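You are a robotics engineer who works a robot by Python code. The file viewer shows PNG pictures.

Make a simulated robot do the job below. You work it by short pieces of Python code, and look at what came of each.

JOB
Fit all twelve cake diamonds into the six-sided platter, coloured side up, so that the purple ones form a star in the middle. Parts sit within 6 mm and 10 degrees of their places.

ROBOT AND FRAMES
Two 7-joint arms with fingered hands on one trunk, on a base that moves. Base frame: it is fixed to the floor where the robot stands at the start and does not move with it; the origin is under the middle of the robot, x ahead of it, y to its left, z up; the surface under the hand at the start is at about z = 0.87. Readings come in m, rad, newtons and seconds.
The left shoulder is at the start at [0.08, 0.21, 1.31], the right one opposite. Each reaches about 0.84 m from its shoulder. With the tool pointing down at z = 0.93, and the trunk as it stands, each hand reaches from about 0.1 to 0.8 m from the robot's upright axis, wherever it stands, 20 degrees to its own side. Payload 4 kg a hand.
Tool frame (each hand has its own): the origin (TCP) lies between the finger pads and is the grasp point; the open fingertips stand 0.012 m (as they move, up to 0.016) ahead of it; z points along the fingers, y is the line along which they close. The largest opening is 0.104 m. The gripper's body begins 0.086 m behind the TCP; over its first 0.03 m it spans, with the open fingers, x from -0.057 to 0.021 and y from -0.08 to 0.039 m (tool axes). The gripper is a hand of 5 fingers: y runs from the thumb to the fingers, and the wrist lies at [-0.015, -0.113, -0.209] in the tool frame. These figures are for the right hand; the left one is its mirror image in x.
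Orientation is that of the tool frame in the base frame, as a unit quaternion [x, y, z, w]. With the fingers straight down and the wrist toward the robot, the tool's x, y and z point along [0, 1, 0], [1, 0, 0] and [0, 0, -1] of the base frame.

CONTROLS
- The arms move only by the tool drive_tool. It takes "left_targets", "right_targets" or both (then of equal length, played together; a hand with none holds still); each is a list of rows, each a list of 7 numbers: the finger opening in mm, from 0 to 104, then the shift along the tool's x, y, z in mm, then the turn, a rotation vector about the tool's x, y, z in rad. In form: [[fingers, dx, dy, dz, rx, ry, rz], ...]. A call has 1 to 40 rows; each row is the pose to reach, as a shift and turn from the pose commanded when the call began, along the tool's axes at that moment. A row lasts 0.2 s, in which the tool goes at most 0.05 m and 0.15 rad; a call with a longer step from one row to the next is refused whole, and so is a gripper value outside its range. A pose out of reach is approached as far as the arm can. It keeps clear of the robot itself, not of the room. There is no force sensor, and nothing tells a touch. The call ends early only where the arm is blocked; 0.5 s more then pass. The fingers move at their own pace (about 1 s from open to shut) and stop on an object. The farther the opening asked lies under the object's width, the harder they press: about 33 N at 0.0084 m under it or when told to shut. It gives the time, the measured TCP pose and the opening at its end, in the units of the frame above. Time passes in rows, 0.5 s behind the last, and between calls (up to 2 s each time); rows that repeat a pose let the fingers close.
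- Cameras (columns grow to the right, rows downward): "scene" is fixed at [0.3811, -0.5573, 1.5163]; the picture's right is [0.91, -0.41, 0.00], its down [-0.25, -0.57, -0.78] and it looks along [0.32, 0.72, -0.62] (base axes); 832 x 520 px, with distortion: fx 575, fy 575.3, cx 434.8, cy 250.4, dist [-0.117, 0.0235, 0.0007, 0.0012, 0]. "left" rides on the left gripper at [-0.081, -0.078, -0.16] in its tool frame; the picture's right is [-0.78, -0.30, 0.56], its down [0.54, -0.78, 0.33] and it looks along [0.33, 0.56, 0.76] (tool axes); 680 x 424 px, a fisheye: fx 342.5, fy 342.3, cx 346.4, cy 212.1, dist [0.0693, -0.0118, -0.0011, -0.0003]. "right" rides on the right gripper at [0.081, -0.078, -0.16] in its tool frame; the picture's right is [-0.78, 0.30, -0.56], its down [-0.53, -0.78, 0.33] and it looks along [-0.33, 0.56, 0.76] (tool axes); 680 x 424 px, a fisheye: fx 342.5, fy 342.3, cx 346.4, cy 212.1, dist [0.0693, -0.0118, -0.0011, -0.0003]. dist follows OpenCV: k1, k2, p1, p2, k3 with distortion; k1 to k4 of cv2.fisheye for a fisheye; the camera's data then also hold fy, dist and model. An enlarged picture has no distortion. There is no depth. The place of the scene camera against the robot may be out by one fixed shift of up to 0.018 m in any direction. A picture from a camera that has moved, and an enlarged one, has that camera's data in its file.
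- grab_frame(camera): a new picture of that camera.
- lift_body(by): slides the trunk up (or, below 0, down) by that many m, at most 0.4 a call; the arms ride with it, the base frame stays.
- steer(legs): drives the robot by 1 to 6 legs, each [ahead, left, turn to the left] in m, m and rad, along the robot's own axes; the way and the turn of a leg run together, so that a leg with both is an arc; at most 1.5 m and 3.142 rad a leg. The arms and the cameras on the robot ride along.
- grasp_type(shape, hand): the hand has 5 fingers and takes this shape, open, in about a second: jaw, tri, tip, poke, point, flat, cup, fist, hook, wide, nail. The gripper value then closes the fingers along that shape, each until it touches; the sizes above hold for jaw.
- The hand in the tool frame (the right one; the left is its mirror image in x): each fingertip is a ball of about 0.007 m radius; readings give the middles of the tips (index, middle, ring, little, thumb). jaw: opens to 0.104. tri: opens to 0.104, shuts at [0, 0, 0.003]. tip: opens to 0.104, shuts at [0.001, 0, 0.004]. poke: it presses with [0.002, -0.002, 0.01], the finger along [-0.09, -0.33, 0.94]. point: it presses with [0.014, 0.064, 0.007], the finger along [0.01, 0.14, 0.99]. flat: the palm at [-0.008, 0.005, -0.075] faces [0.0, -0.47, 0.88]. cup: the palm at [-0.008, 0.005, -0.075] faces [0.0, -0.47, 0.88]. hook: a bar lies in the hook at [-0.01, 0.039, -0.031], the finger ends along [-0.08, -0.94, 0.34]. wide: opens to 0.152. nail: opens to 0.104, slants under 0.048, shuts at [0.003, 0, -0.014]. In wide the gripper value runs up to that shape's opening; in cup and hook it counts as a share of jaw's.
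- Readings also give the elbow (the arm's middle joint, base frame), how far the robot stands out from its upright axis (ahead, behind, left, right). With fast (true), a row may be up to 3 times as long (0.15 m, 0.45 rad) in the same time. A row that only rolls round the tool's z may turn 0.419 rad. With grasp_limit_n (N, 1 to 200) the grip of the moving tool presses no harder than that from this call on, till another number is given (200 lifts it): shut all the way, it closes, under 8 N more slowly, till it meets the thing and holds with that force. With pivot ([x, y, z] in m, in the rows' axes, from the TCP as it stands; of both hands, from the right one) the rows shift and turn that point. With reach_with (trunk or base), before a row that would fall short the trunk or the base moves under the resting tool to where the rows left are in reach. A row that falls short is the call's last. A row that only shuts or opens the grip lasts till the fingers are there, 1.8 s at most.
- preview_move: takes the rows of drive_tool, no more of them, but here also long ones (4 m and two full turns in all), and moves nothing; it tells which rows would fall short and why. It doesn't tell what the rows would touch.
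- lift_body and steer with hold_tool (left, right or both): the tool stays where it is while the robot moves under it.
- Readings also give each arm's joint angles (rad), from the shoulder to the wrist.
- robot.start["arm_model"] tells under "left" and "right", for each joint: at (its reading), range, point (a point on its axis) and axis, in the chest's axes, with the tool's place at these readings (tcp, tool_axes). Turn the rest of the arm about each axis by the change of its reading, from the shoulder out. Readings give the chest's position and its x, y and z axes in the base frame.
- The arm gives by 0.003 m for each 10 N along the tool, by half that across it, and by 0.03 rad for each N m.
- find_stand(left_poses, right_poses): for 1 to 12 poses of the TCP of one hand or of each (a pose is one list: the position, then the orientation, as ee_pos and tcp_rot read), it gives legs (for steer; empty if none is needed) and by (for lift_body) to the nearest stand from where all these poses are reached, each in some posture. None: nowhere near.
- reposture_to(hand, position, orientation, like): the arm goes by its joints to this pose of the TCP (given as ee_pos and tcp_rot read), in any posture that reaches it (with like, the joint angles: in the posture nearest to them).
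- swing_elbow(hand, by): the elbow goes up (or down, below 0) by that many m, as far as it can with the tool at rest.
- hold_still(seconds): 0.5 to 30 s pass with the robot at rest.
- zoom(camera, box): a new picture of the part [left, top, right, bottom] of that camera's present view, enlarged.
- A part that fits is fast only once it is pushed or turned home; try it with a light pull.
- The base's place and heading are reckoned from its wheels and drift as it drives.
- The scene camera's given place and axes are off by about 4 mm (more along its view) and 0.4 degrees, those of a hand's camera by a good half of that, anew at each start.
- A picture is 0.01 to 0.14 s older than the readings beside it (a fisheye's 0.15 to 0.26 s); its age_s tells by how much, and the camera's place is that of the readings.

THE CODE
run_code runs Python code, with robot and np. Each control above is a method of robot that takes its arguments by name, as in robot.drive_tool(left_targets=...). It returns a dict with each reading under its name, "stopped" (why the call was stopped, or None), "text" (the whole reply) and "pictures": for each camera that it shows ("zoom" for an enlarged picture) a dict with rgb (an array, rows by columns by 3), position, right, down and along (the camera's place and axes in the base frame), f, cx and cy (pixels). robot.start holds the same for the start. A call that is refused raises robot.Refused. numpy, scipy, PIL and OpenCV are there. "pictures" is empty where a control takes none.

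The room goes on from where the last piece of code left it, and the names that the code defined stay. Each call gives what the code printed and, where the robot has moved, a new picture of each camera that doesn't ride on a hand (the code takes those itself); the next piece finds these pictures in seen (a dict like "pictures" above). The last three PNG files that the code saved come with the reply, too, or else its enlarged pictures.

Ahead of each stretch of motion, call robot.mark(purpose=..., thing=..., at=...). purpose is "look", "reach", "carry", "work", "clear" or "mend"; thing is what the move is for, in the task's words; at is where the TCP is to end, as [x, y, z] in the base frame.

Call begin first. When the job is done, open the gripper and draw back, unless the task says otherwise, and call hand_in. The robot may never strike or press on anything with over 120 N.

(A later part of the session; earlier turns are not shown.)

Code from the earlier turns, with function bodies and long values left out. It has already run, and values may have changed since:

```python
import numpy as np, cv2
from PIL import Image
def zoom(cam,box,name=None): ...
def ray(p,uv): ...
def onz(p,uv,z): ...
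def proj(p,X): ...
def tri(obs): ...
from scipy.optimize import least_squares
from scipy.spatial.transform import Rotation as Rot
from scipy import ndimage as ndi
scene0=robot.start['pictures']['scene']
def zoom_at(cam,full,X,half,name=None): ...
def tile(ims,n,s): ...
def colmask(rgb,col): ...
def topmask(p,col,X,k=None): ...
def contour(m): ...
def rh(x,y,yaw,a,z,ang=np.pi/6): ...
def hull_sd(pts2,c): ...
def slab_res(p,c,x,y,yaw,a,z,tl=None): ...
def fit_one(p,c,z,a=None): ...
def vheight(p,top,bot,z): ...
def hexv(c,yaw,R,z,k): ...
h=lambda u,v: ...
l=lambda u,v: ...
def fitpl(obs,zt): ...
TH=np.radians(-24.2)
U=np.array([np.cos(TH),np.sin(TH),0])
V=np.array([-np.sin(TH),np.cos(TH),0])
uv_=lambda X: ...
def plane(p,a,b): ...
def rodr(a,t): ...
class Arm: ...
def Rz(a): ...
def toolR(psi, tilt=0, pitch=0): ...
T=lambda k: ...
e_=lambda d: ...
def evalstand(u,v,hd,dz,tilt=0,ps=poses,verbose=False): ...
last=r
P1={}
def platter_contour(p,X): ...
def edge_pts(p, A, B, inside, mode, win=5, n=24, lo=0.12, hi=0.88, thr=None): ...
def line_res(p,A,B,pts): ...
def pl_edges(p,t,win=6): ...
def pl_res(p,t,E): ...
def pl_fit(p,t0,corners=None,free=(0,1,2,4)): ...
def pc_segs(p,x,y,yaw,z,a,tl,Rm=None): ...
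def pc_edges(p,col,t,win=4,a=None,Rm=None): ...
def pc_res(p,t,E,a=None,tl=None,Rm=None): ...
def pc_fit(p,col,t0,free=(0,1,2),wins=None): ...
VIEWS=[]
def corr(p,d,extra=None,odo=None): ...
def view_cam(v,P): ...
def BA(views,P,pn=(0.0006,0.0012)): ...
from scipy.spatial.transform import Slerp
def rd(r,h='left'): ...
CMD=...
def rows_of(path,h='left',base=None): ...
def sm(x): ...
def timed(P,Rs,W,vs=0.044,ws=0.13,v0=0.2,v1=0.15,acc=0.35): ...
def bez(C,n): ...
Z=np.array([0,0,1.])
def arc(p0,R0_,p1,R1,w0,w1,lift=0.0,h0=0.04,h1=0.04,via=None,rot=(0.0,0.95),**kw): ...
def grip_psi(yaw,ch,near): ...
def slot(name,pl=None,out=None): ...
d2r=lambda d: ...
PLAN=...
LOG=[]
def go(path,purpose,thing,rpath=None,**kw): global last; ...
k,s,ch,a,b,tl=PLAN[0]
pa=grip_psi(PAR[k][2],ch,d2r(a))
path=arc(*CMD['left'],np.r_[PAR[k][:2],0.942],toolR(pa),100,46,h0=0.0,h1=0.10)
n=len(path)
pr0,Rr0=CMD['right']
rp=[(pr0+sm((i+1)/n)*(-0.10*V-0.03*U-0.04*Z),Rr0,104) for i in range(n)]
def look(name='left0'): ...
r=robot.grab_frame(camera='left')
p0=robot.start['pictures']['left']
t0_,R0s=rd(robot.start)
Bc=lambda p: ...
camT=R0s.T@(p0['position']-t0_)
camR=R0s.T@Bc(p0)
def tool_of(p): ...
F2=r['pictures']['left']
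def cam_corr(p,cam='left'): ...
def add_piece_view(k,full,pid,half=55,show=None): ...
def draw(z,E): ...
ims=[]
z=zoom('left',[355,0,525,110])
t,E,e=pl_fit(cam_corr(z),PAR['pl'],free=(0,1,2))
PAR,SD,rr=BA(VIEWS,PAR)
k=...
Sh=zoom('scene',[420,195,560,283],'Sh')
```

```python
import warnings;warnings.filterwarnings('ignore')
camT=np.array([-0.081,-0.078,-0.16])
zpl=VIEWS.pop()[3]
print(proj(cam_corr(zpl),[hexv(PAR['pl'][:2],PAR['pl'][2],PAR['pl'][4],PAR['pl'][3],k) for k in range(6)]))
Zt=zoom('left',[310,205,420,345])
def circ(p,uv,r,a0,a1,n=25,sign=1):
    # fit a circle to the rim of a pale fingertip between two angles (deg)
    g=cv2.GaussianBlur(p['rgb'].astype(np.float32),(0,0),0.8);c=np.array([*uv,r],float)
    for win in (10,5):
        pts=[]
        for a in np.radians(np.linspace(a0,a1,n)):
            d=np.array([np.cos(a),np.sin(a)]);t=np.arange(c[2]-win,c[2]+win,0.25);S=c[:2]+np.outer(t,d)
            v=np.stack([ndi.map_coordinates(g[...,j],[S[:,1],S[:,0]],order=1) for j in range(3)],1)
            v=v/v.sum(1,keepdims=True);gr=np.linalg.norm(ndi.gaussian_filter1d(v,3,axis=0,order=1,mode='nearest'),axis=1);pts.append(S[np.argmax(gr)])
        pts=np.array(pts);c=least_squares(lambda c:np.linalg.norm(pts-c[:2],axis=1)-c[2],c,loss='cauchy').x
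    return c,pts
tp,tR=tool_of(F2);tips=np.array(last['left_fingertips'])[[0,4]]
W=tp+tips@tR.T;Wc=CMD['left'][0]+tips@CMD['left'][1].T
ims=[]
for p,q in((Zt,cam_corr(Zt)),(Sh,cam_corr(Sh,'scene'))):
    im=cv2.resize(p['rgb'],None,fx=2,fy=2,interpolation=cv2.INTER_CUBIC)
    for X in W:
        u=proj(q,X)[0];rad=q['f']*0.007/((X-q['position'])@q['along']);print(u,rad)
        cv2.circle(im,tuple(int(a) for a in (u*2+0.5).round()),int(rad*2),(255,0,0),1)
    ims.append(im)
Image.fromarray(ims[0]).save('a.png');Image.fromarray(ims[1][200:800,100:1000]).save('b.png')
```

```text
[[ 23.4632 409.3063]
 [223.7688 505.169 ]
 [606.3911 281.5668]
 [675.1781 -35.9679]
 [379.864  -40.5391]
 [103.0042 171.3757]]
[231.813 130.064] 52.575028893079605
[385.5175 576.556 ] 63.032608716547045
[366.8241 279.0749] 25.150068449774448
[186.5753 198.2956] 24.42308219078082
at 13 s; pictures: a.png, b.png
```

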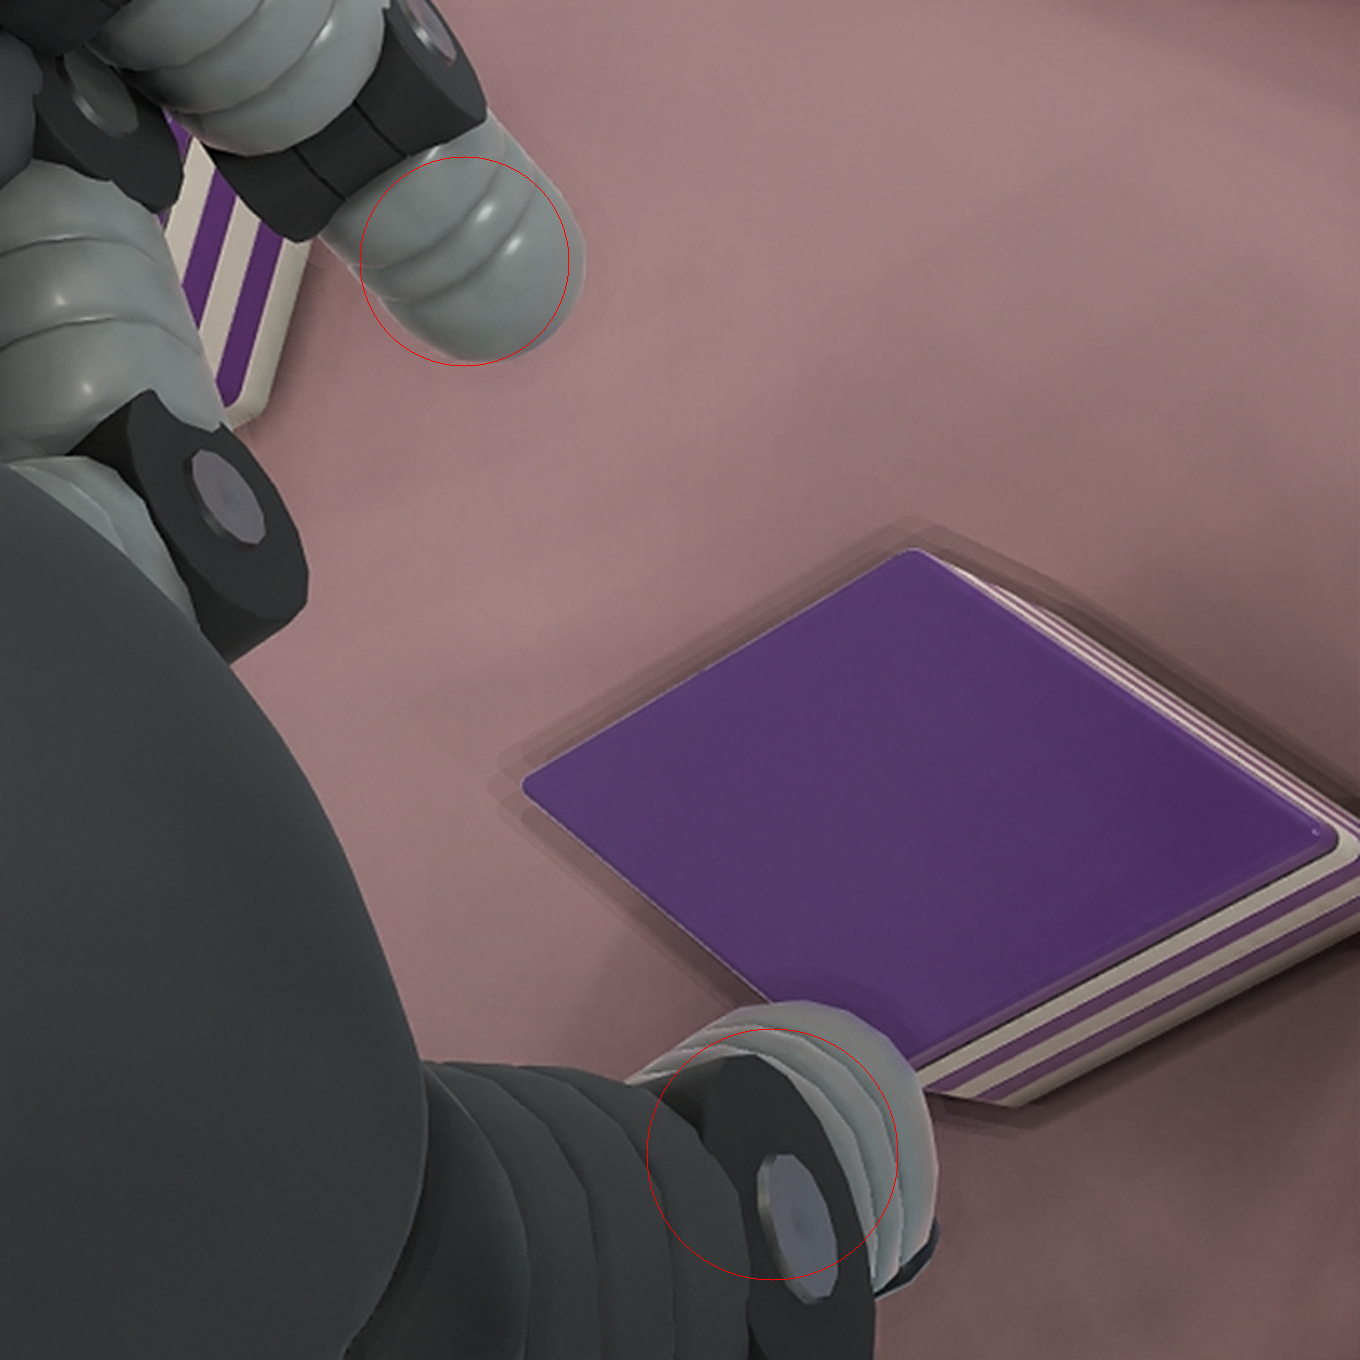

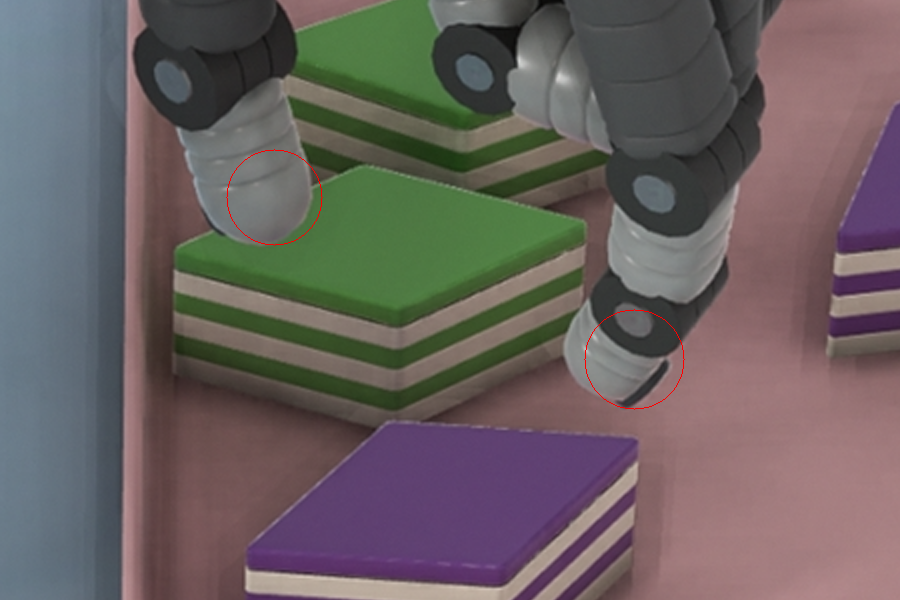

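```python
t,E,e=pl_fit(cam_corr(zpl),PAR['pl'],free=(0,1,2));print(t-PAR['pl'],e,[len(x) for x in E])
if np.isfinite(e) and np.abs(t-PAR['pl'])[:2].max()<0.005: VIEWS.append(('left','L2',1,zpl,'pl',E))
PAR,SD,rr=BA(VIEWS,PAR)
for k in ('left','scene','pl','dim','P4','nL2'): print(k,PAR[k],SD[k])
A_=PAR['dim'][1];TL=PAR['dim'][2]
qh=corr(Zt,PAR['left'],PAR['nL2']);qs=cam_corr(Sh,'scene')
tp,tR=tool_of(F2)
print('tool from picture - cmd',tp-CMD['left'][0],'reading - cmd',rd(last)[0]-CMD['left'][0])
for i,(a,b) in enumerate([((481,256),(616,354)),((797,1141),(257,191))]):
    X,e=tri([(qh,h(*a)),(qs,h(b[0]+100,b[1]+200))]);print(X,e,'in cmd tool frame',CMD['left'][1].T@(X-CMD['left'][0]),'reading',tips[i])
```

```text
[-0.0002  0.0006  0.0022  0.      0.    ] 0.42721180095555417 [16, 16, 15, 0, 14, 16]
left [-0.0011  0.0014  0.0013  0.002  -0.      0.0022] [0.0014 0.0014 0.0014 0.0014 0.0013 0.0018]
scene [-0.0001  0.0085 -0.0019  0.0015 -0.0098 -0.0103] [0.0019 0.0016 0.002  0.0007 0.0018 0.0015]
pl [ 0.7052 -0.1454  0.3338  0.8887  0.0909] [0.0014 0.0014 0.0023 0.0017 0.0002]
dim [0.8996 0.0372 0.0034] [0.0017 0.0001 0.0001]
P4 [0.7302 0.1177 3.155 ] [0.0014 0.0014 0.0032]
nL2 [ 0.0001 -0.0002 -0.0001 -0.0004  0.0002 -0.0008] [0.0005 0.0005 0.0005 0.0009 0.001  0.0009]
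tool from picture - cmd [0.0008 0.0005 0.002 ] reading - cmd [-0.0013 -0.0008  0.0038]
[0.7414 0.0894 0.9418] [0.2, 0.2] in cmd tool frame [-0.0016  0.0285  0.0002] reading [-0.0003  0.0301  0.0038]
[0.7101 0.1413 0.9439] [0.1, 0.1] in cmd tool frame [-0.0022 -0.0321 -0.0019] reading [ 0.0001 -0.0313  0.0028]
at 13 s; pictures: none, as the robot has not moved
```

```python
BALL=np.array([-0.0019,-0.0016,-0.0008])  # middle between the tip balls, in the commanded tool frame
def down(p1,R1,w,v=0.016,side_first=0.55,v1=0.22):
    p0,R0_=CMD['left'];s=np.linspace(0,1,100);f=sm(s/side_first)
    P=np.c_[p0[0]+(p1[0]-p0[0])*f,p0[1]+(p1[1]-p0[1])*f,p0[2]+(p1[2]-p0[2])*s]
    return timed(P,Slerp([0,1],Rot.from_matrix([R0_,R1]))(f),np.full(100,float(w)),vs=v,ws=0.06,v0=0.6,v1=v1,acc=0.4)
k,s,ch,a,b,tl=PLAN[0]
R=toolR(grip_psi(PAR[k][2],ch,d2r(a)))
pg=np.r_[PAR[k][:2],PAR['dim'][0]-0.006]-R@BALL
r=go(down(pg,R,46),'reach','purple cake diamond')
Sh=zoom('scene',[420,205,540,280],'Sh');Zt=zoom('left',[300,205,420,345],'Zt')
print(tool_of(Zt)[0]-pg)
```

```text
reach 5 rows; stopped: None | err mm [-0.4 -2.2 14.4] deg [-1.6  -1.51 -0.28] | w 0.0452 | tips [0.0003, 0.028, 0.0028] [0.0001, -0.0313, 0.0028] | elbow [0.29 0.34] 1.0136 | q [1.082, 0.197, -0.155, 1.648, 0.654, -1.55, -1.108] | chest z 1.3102
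[ 0.0014 -0.0014  0.0137]
at 15 s; pictures: scene, Sh.png, Zt.png
```

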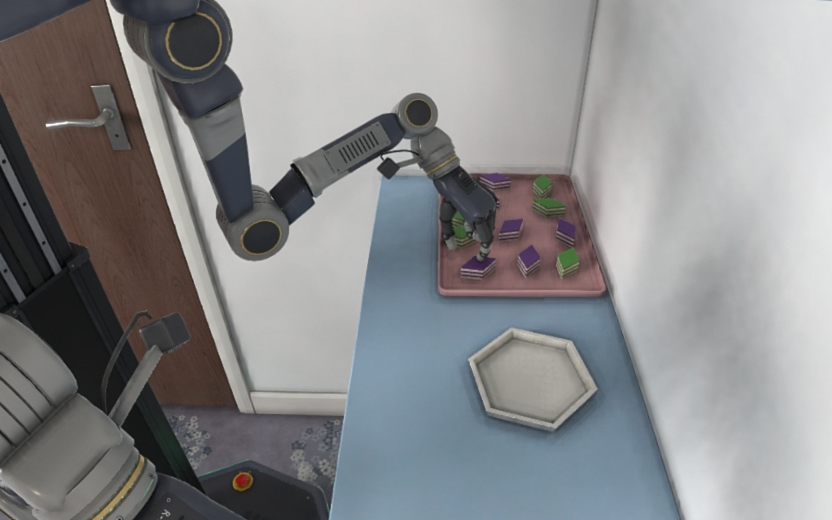

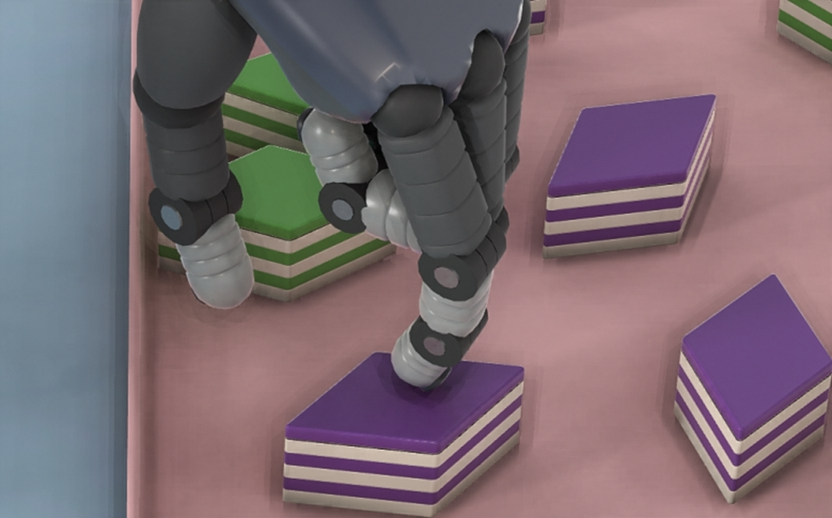

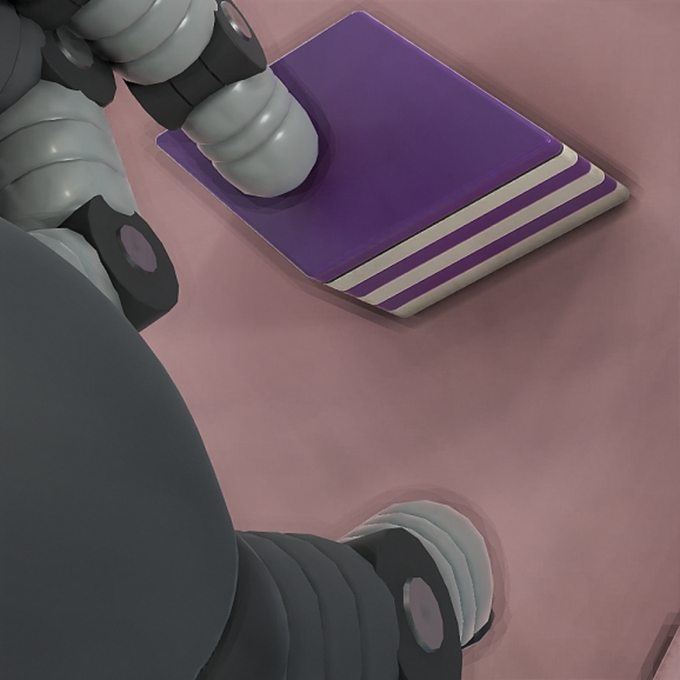

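```python
qs=cam_corr(Sh,'scene');zt=PAR['dim'][0]
W=onz(qs,[(285,426),(375,352),(524,367),(440,440)],zt);c=W.mean(0);print(c,c[:2]-PAR['P4'][:2])
t,E,e=pc_fit(qs,'P',[c[0],c[1],PAR['P4'][2],zt]);print(t,e,[len(x) for x in E],np.degrees(t[2]-PAR['P4'][2]))
P4new=t[:3].copy()
R=toolR(grip_psi(P4new[2],ch,d2r(a)))
ph=np.r_[P4new[:2],zt+0.03]-R@BALL
path=arc(*CMD['left'],ph,R,46,46,lift=0.024,h0=0.012,h1=0.004,vs=0.02,v0=0.6)
r=go(path,'mend','purple cake diamond')
F3=look()
Sh=zoom('scene',[425,160,625,305],'Sh')
```

```text
[0.7402 0.0887 0.8996] [ 0.0101 -0.029 ]
[0.74   0.0886 3.101  0.8996] 0.1880157983359652 [12, 12, 5, 12] -3.094476757792216
mend 5 rows; stopped: None | err mm [-1.7 -0.8  0.5] deg [0.08 0.14 0.2 ] | w 0.0474 | tips [0.0002, 0.0296, 0.0044] [0.0001, -0.0313, 0.0028] | elbow [0.31 0.35] 1.0131 | q [1.007, 0.267, -0.194, 1.67, 0.625, -1.604, -0.997] | chest z 1.3099
at 16 s; pictures: scene, left0.png, Sh.png
```

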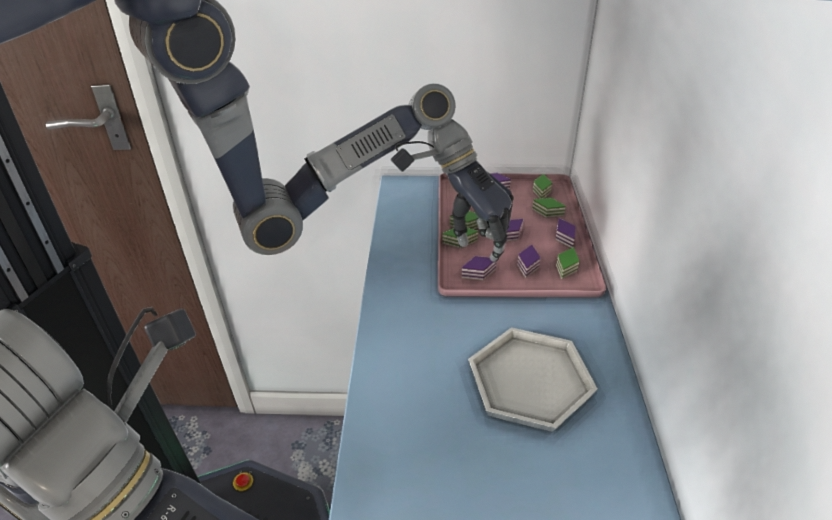

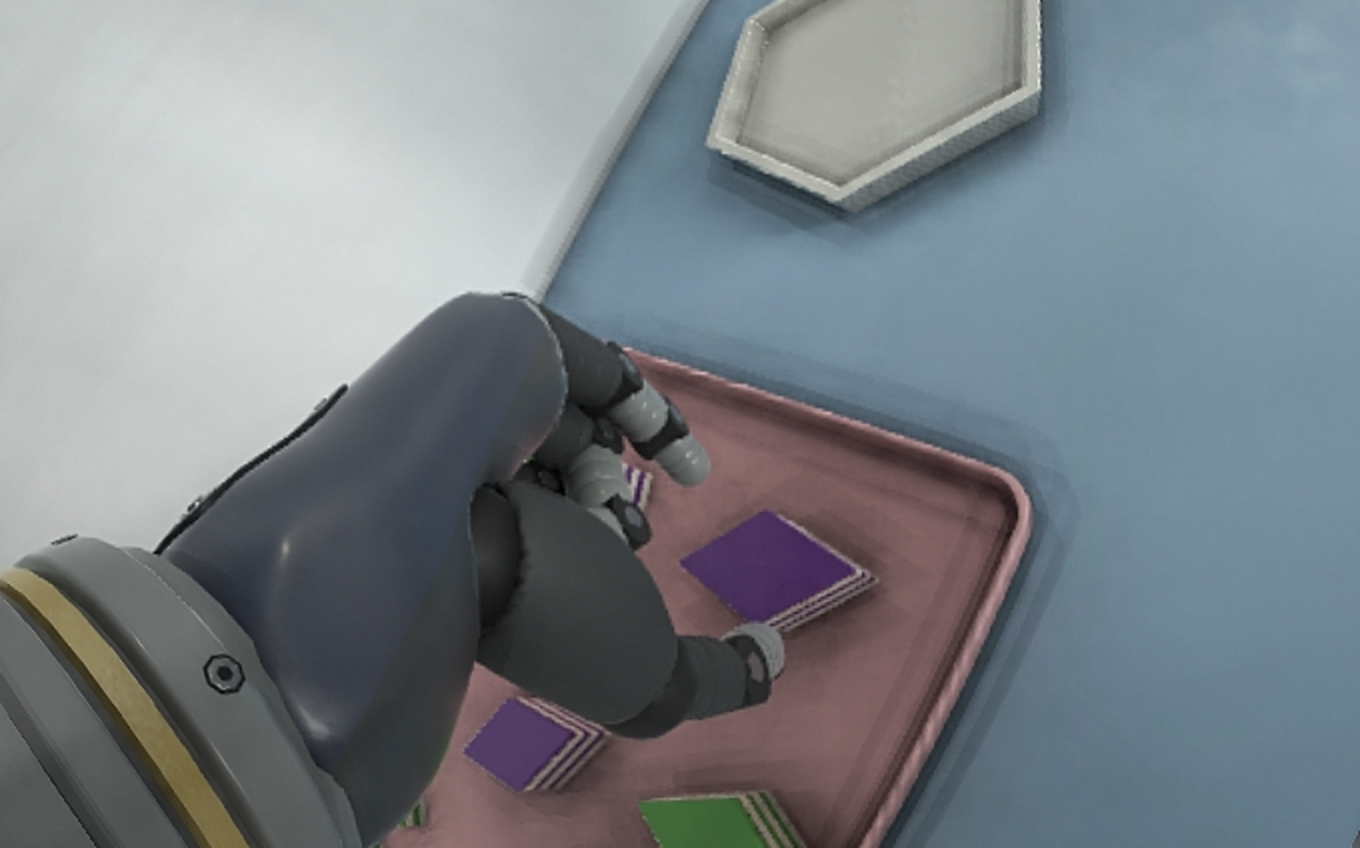

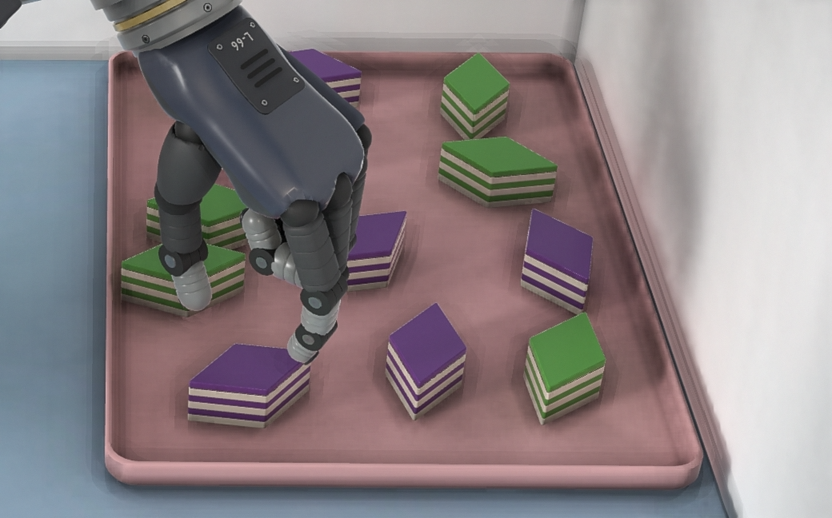

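```python
PAR['P4b']=P4new.copy();ims=[]
t=add_piece_view('P4b',F3,'L3',half=62,show=ims);add_piece_view('P3',F3,'L3',show=ims)
z=zoom('left',[345,0,530,115]);tt,E,e=pl_fit(cam_corr(z),PAR['pl'],free=(0,1,2));print(tt-PAR['pl'],e,[len(x) for x in E]);VIEWS.append(('left','L3',1,z,'pl',E))
zs=zoom_at('scene',scene0,np.r_[P4new[:2],0.9]+[0.011,0.008,0],43);ts,E,e=pc_fit(cam_corr(zs,'scene'),'P',np.r_[P4new,zt]);print(ts,e);VIEWS.append(('scene','S',1,zs,'P4b',E))
PAR,SD,rr=BA(VIEWS,PAR)
for k in ('left','pl','dim','P4b','nL3'): print(k,PAR[k],SD[k])
print(tool_of(F3)[0]-CMD['left'][0])
assert np.linalg.norm(PAR['P4b'][:2]-P4new[:2])<0.003
R=toolR(grip_psi(PAR['P4b'][2],ch,d2r(a)))
pg=np.r_[PAR['P4b'][:2],PAR['dim'][0]-0.006]-R@BALL
r=go(down(pg,R,46),'reach','purple cake diamond')
Sh=zoom('scene',[425,215,545,290],'Sh');Zt=zoom('left',[300,205,420,345],'Zt')
print(tool_of(Zt)[0]-pg)
```

```text
P4b d mm [ 0.9 -0.7] deg -0.1 res 0.38 [12, 12, 12, 12]
P3 d mm [-0.7 -0.7] deg -0.3 res 0.64 [12, 12, 12, 12]
[-0.0006  0.0015  0.0025  0.      0.    ] 0.828568523531543 [16, 16, 2, 0, 13, 16]
[0.7409 0.0876 3.0971 0.8996] 0.10920991185811589
left [-0.001   0.0013  0.001   0.0022 -0.0003  0.0021] [0.0014 0.0013 0.0014 0.0013 0.0012 0.0017]
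pl [ 0.7055 -0.146   0.3335  0.8877  0.0911] [0.0013 0.0013 0.0022 0.0016 0.0002]
dim [0.8986 0.0374 0.0033] [0.0016 0.0001 0.0001]
P4b [0.7414 0.0877 3.1005] [0.0013 0.0013 0.0035]
nL3 [-0.0004  0.0002  0.0009 -0.0004 -0.0001  0.001 ] [0.0004 0.0004 0.0004 0.0008 0.0009 0.0008]
[-0.0007 -0.0005 -0.0004]
reach 4 rows; stopped: None | err mm [-2.6  0.2  0.5] deg [0.06 0.25 0.23] | w 0.0474 | tips [0.0002, 0.0296, 0.0044] [0.0001, -0.0313, 0.0028] | elbow [0.3  0.34] 1.0142 | q [1.004, 0.229, -0.19, 1.585, 0.618, -1.504, -1.068] | chest z 1.3099
[-0.0003  0.0008  0.0022]
at 17 s; pictures: scene, Sh.png, Zt.png
```

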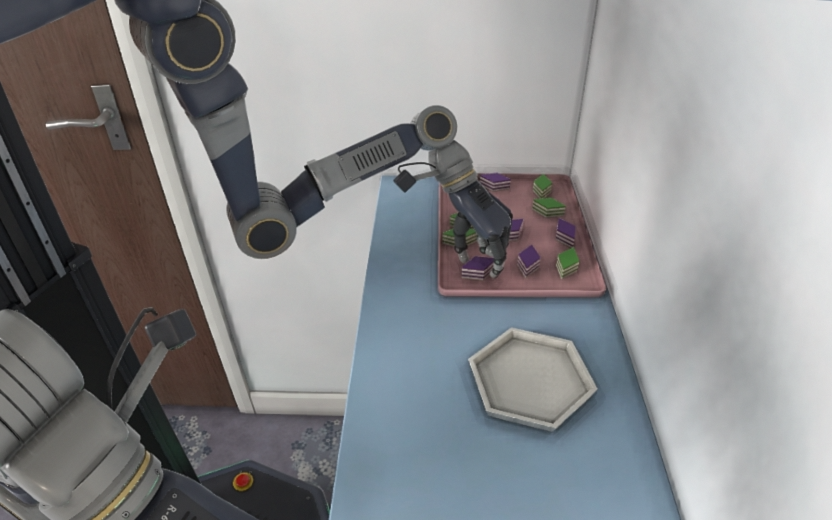

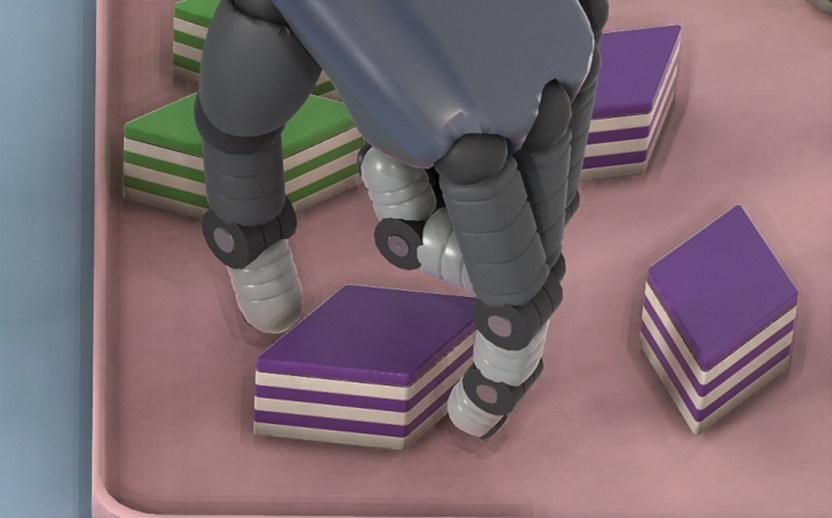

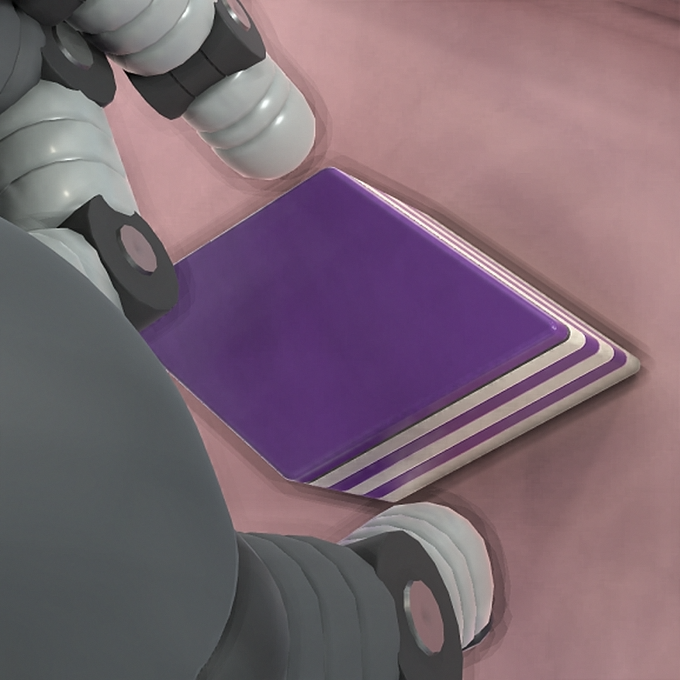

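```python
r=go([(CMD['left'][0],CMD['left'][1],0)],'reach','purple cake diamond',grasp_limit_n=5)
Sh=zoom('scene',[425,215,545,290],'Sh');Zt=zoom('left',[300,205,420,345],'Zt')
print(r['clock'])
```

```text
reach 1 rows; stopped: None | err mm [-2.6  0.4  0.3] deg [0.11 0.03 0.37] | w 0.0316 | tips [-0.0013, 0.0208, 0.0035] [-0.0004, -0.0223, 0.0031] | elbow [0.3  0.34] 1.0099 | q [1.004, 0.229, -0.19, 1.585, 0.618, -1.504, -1.07] | chest z 1.3099
19.1
at 19 s; pictures: scene, Sh.png, Zt.png
```

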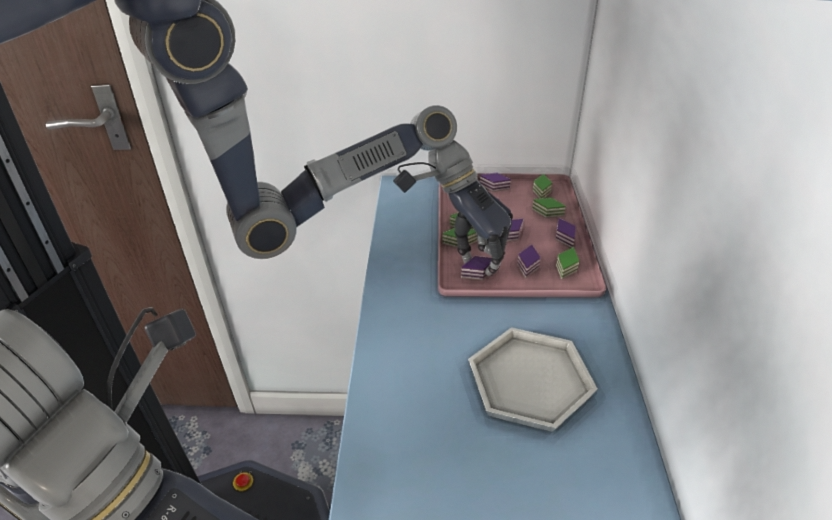

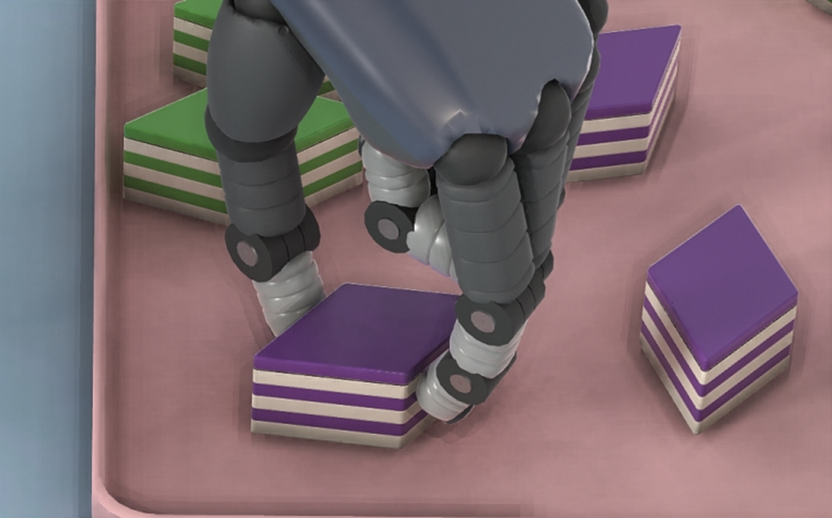

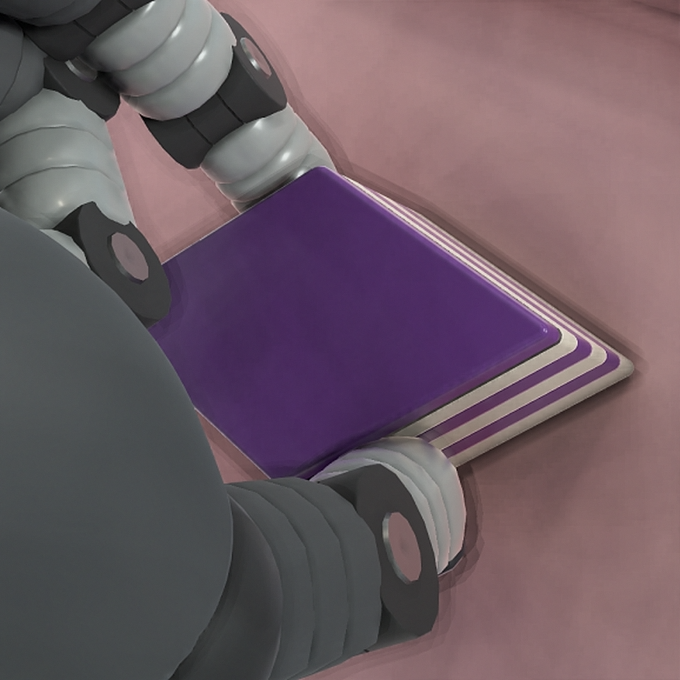

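```python
A_=PAR['dim'][1];TL=PAR['dim'][2];HP=0.024
def held(z,col,guess,free=(0,1,2,3)):
    t,E,e=pc_fit(cam_corr(z),col,guess,free=(0,1,2))
    if t is not None and len(free)>3: t,E,e=pc_fit(cam_corr(z),col,t,free=free,wins=(5,4))
    return t,E,e
t,E,e=held(Zt,'P',np.r_[PAR['P4b'],PAR['dim'][0]]);tp,tR=tool_of(Zt)
print(t,e,[len(x) for x in E],'in tool',tR.T@(t[[0,1,3]]-tp))
INH=dict(p=tR.T@(t[[0,1,3]]-tp),d=tR.T@np.array([np.cos(t[2]),np.sin(t[2]),0]))
def place_pose(s,ch,b,tl,ztop,inh):
    xy,yw=slot(s);psi=grip_psi(yw,ch,d2r(b));R=toolR(psi,np.radians(tl))
    d=R@inh['d'];dy=(yw-np.arctan2(d[1],d[0])+np.pi/2)%np.pi-np.pi/2;R=Rz(dy)@R
    return np.r_[xy,ztop]-R@inh['p'],R
ph,Rh=place_pose(s,ch,b,tl,PAR['pl'][3]+HP+0.010,INH)
path=arc(*CMD['left'],ph,Rh,0,0,lift=0.02,h0=0.045,h1=0.035,rot=(0.08,0.9),v0=0.15)
print(np.array([p for p,_,_ in path]))
r=go(path,'carry','purple cake diamond')
F4=look()
Sh=zoom('scene',[455,310,615,435],'Sh')
```

```text
[0.7408 0.0888 3.0964 0.9004] 0.09936079542062742 [12, 9, 5, 9] in tool [-0.0022 -0.002  -0.0064]
[[ 0.7439  0.0871  0.9046]
 [ 0.7407  0.0771  0.9265]
 [ 0.7299  0.0424  0.9382]
 [ 0.7178  0.0037  0.9428]
 [ 0.7056 -0.0353  0.9434]
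 [ 0.6934 -0.0742  0.9408]
 [ 0.6822 -0.1103  0.9345]
 [ 0.6749 -0.1334  0.9252]
 [ 0.6728 -0.1403  0.9153]]
carry 9 rows; stopped: None | err mm [-1.   1.2  1.7] deg [0.17 0.38 0.2 ] | w 0.0307 | tips [0.0005, 0.0225, 0.0036] [-0.0004, -0.0223, 0.0031] | elbow [0.34 0.33] 1.0175 | q [0.56, 0.304, -0.499, 1.611, 0.449, -1.304, -0.478] | chest z 1.3097
at 22 s; pictures: scene, left0.png, Sh.png
```

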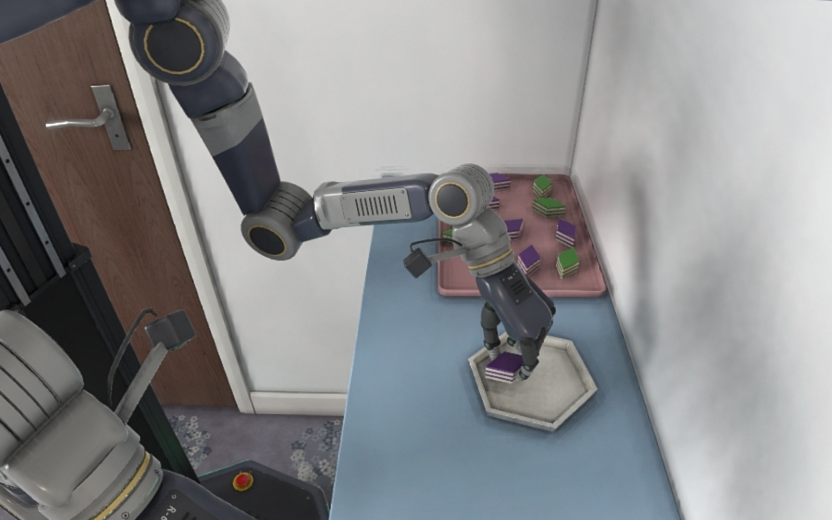

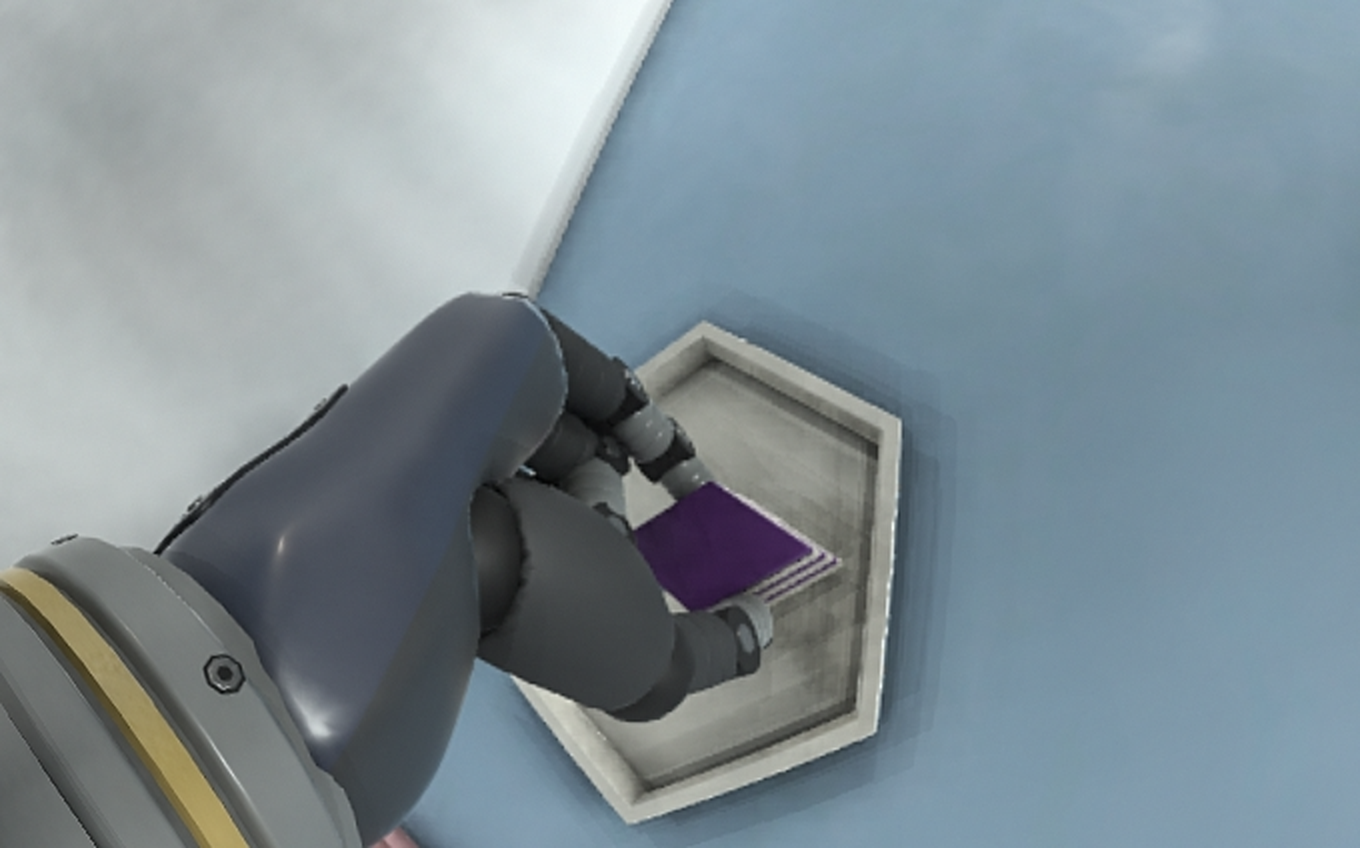

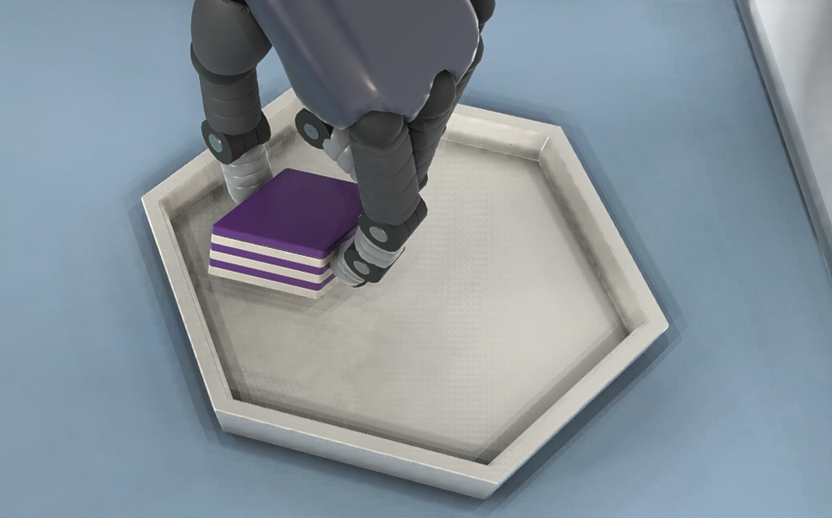

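```python
Zp=zoom('left',[240,150,480,424]);Zt=zoom('left',[300,205,430,345])
tt,E,e=pl_fit(cam_corr(Zp),PAR['pl'],free=(0,1,2,3));print(tt-PAR['pl'],e,[len(x) for x in E])
im=draw(Zp,E)
tp,tR=tool_of(Zt);X=tp+tR@INH['p'];d=tR@INH['d']
t,E2,e=held(Zt,'P',[X[0],X[1],np.arctan2(d[1],d[0]),X[2]]);print(t,X,e,[len(x) for x in E2],'in tool',tR.T@(t[[0,1,3]]-tp))
print('tool pic-cmd',tp-CMD['left'][0])
ts,Es,e=held_s=pc_fit(cam_corr(Sh,'scene'),'P',t);print('scene',ts,e,[len(x) for x in Es])
Image.fromarray(cv2.resize(im,None,fx=2,fy=2,interpolation=cv2.INTER_CUBIC)).save('a.png')
im=draw(Zt,E2);q=cam_corr(Zt)
for dz in (0,HP): cv2.polylines(im,[proj(q,rh(t[0],t[1],t[2],A_,t[3]-dz)).round().astype(np.int32)],True,(255,0,0),1)
Image.fromarray(cv2.resize(im,None,fx=1.5,fy=1.5,interpolation=cv2.INTER_CUBIC)).save('b.png')
```

```text
[0.0007 0.0008 0.0003 0.0005 0.    ] 0.2527022963746502 [15, 16, 16, 16, 6, 2]
[ 0.6705 -0.1377  2.9697  0.9222] [ 0.6698 -0.1374  0.9226] 0.2313710818623331 [12, 10, 5, 8] in tool [-0.0016 -0.0015 -0.0061]
tool pic-cmd [-0.0003  0.0018  0.0008]
scene [ 0.6699 -0.1385  2.9603  0.9222] 0.19725482595049268 [12, 1, 8, 12]
at 22 s; pictures: a.png, b.png
```

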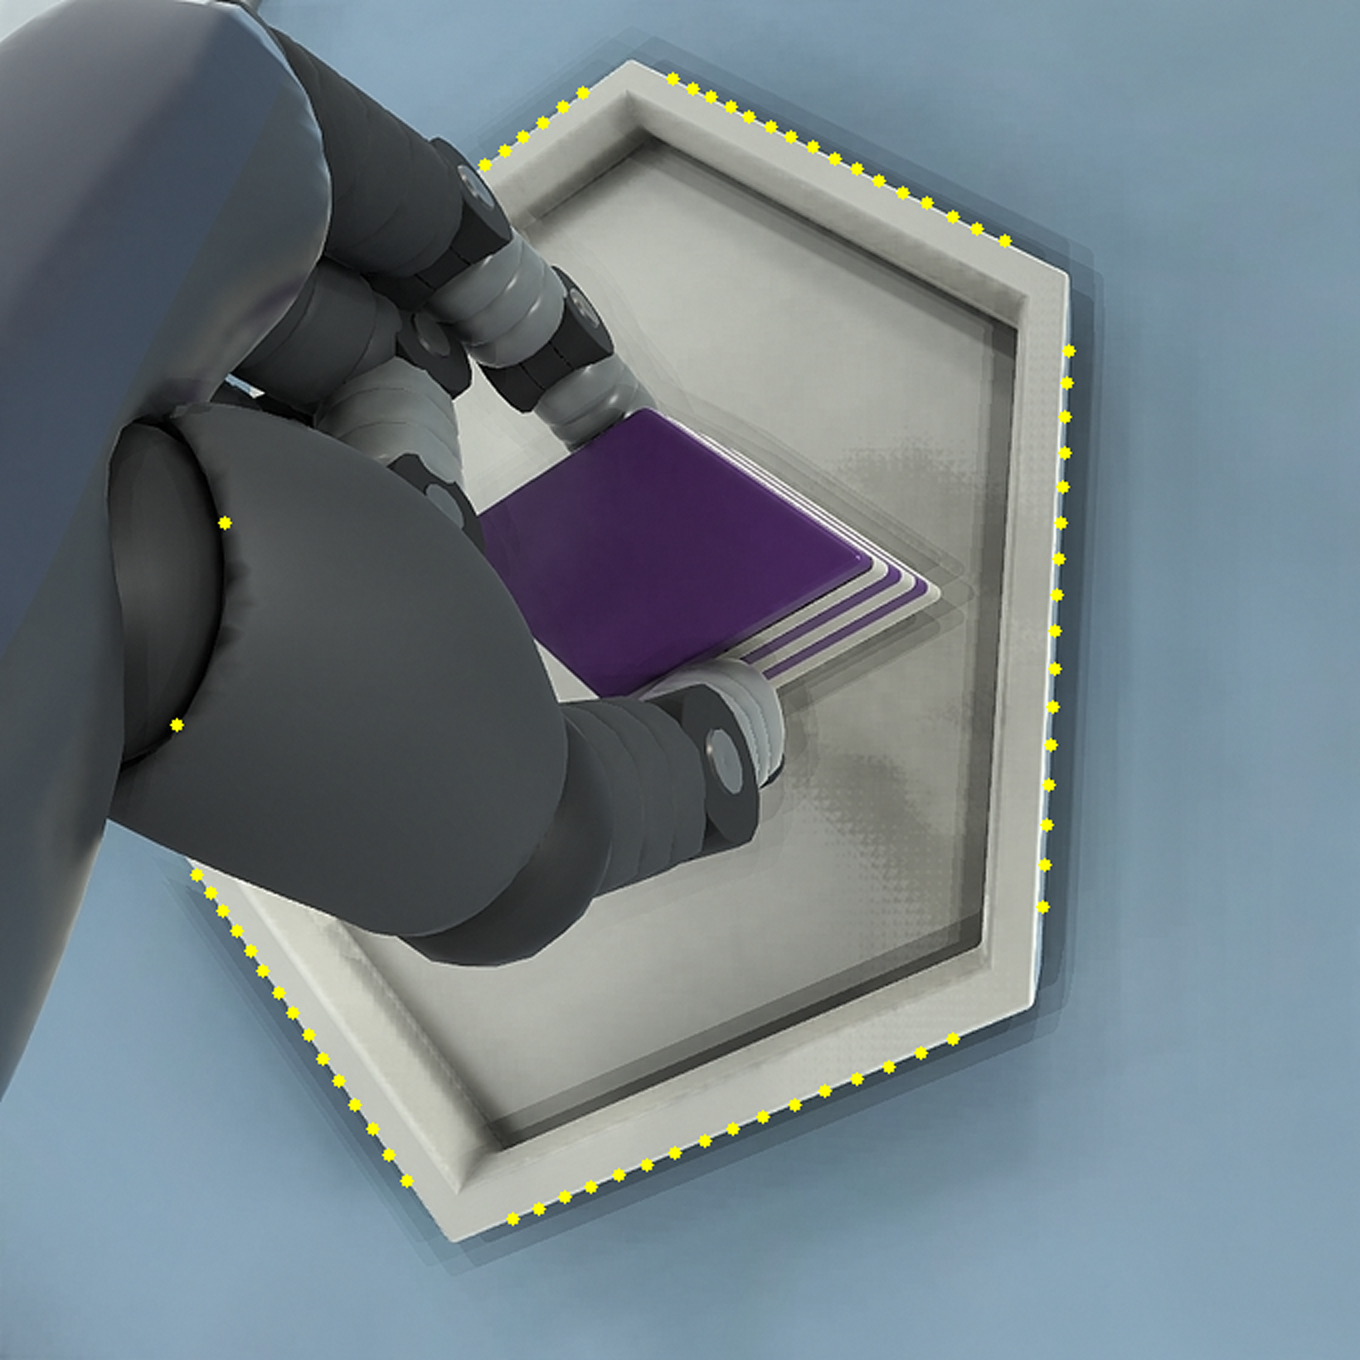

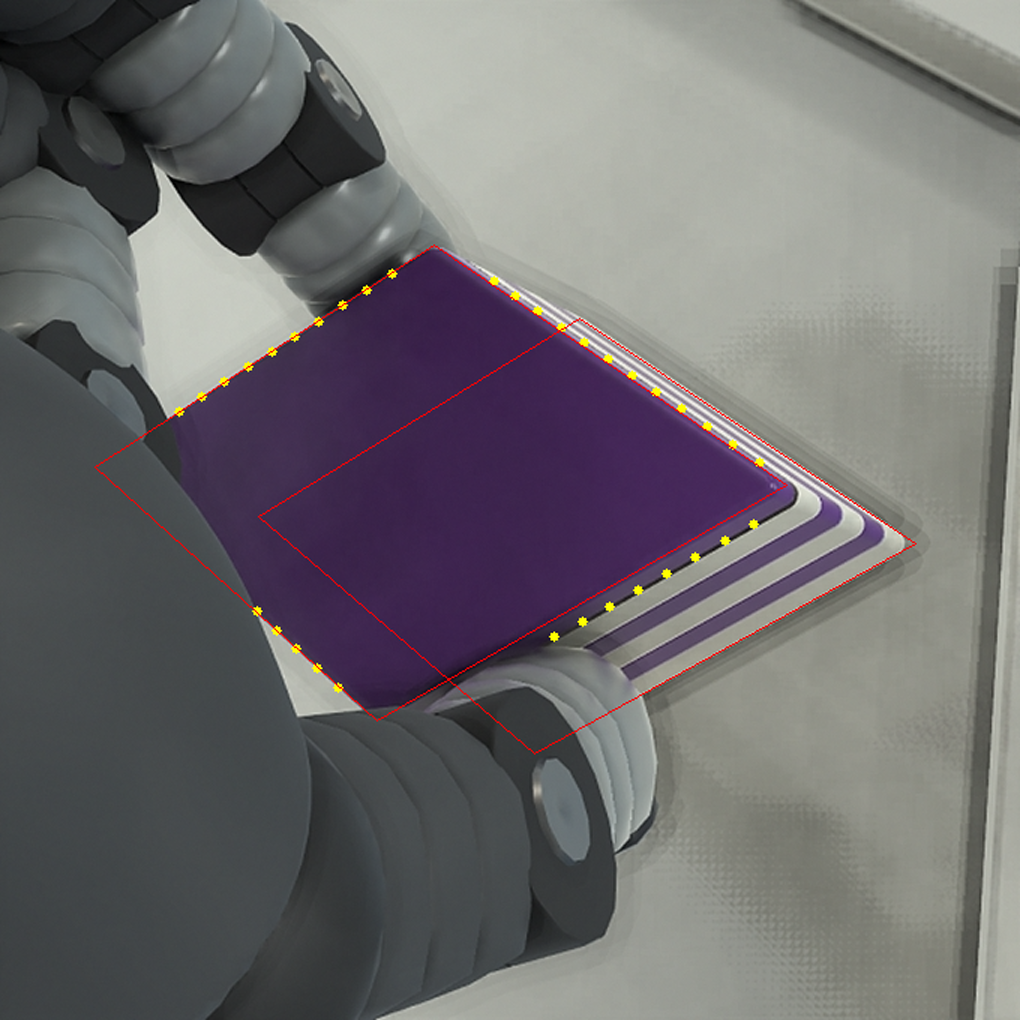

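```python
t2,_,_=pl_fit(cam_corr(zpl),PAR['pl'],free=(0,1,2))
ob=[(cam_corr(Zp),tt,4,h(650,139)),(cam_corr(Zp),tt,3,h(1018,330)),(cam_corr(Zp),tt,2,h(981,945)),(cam_corr(Zp),tt,1,h(505,1149)),(cam_corr(zpl),t2,5,(139,204)),(cam_corr(zpl),t2,4,(385,23))]
f=lambda x:np.concatenate([proj(p,hexv(T_[:2],T_[2],x[0],T_[3]-x[1],k))[0]-uv for p,T_,k,uv in ob])
rr=least_squares(f,[0.08,0.011],x_scale=1e-3);print(rr.x,rr.fun.round(1))
```

```text
[0.0801 0.0092] [ 0.7 -1.   1.8  2.7  2.7 -2.8 -0.  -1.  -0.8 -1.4 -4.  -0.1]
at 22 s; pictures: none, as the robot has not moved
```

```python
DEPTH=0.0115
def corrected(t,tpl,s,dz=0.0003,goal=None):
    xy,yw=goal or slot(s,tpl);dy=(yw-t[2]+np.pi/2)%np.pi-np.pi/2
    sh=np.r_[xy,tpl[3]-DEPTH+HP+dz]-t[[0,1,3]]
    print('shift mm',(sh*1000).round(1),'turn',np.degrees(dy).round(1))
    assert np.linalg.norm(sh[:2])<0.008 and abs(dy)<0.2
    return CMD['left'][0]+sh,Rz(dy)@CMD['left'][1]
def measure_held(col,inh,save=None):
    Zp=zoom('left',[225,130,520,424]);Zt=zoom('left',[300,205,430,345])
    tt,E,e=pl_fit(cam_corr(Zp),PAR['pl'],free=(0,1,2,3))
    tp,tR=tool_of(Zt);X=tp+tR@inh['p'];d=tR@inh['d']
    t,E2,e2=held(Zt,col,[X[0],X[1],np.arctan2(d[1],d[0]),X[2]])
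    print('platter d',((tt-PAR['pl'])*1000).round(1)[:4],round(e,2),[len(x) for x in E],'| piece in tool',(tR.T@(t[[0,1,3]]-tp)*1000).round(1),round(e2,2),[len(x) for x in E2],'| bottom over floor',round((t[3]-HP-tt[3]+DEPTH)*1000,1))
    if save:
        im=draw(Zt,E2);q=cam_corr(Zt)
        for dz in (0,HP): cv2.polylines(im,[proj(q,rh(t[0],t[1],t[2],A_,t[3]-dz)).round().astype(np.int32)],True,(255,0,0),1)
        Image.fromarray(np.hstack([draw(Zp,E),im])).save(save+'.png')
    return t,tt,Zp,E
VIEWS.append(('left','L4',1,Zp,'pl',E))
pp,Rp=corrected(t,tt,s)
r=go(down(pp,Rp,0,v=0.012,v1=0.2),'carry','purple cake diamond')
t,tt,_,_=measure_held('P',INH,'a');xy,yw=slot(s,tt);print('off mm',(t[:2]-xy)*1000,np.degrees(t[2]-yw))
Sh=zoom('scene',[455,320,595,410],'Sh')
```

```text
shift mm [  0.2  -0.6 -21.2] turn -1.0
carry 3 rows; stopped: None | err mm [-0.8  1.7  0.7] deg [-0.11 -0.02  0.3 ] | w 0.0307 | tips [0.0005, 0.0225, 0.0036] [-0.0004, -0.0223, 0.0031] | elbow [0.33 0.32] 1.0153 | q [0.56, 0.281, -0.499, 1.559, 0.456, -1.237, -0.531] | chest z 1.3098
platter d [ 0.1 -1.3 -0.2 -4.8] 0.04 [0, 16, 16, 16, 0, 0] | piece in tool [-1.7 -1.5 -6.2] 0.21 [12, 10, 5, 8] | bottom over floor 5.6
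off mm [ 0.9092 -0.21  ] -0.0970954142908171
at 23 s; pictures: scene, a.png, Sh.png
```

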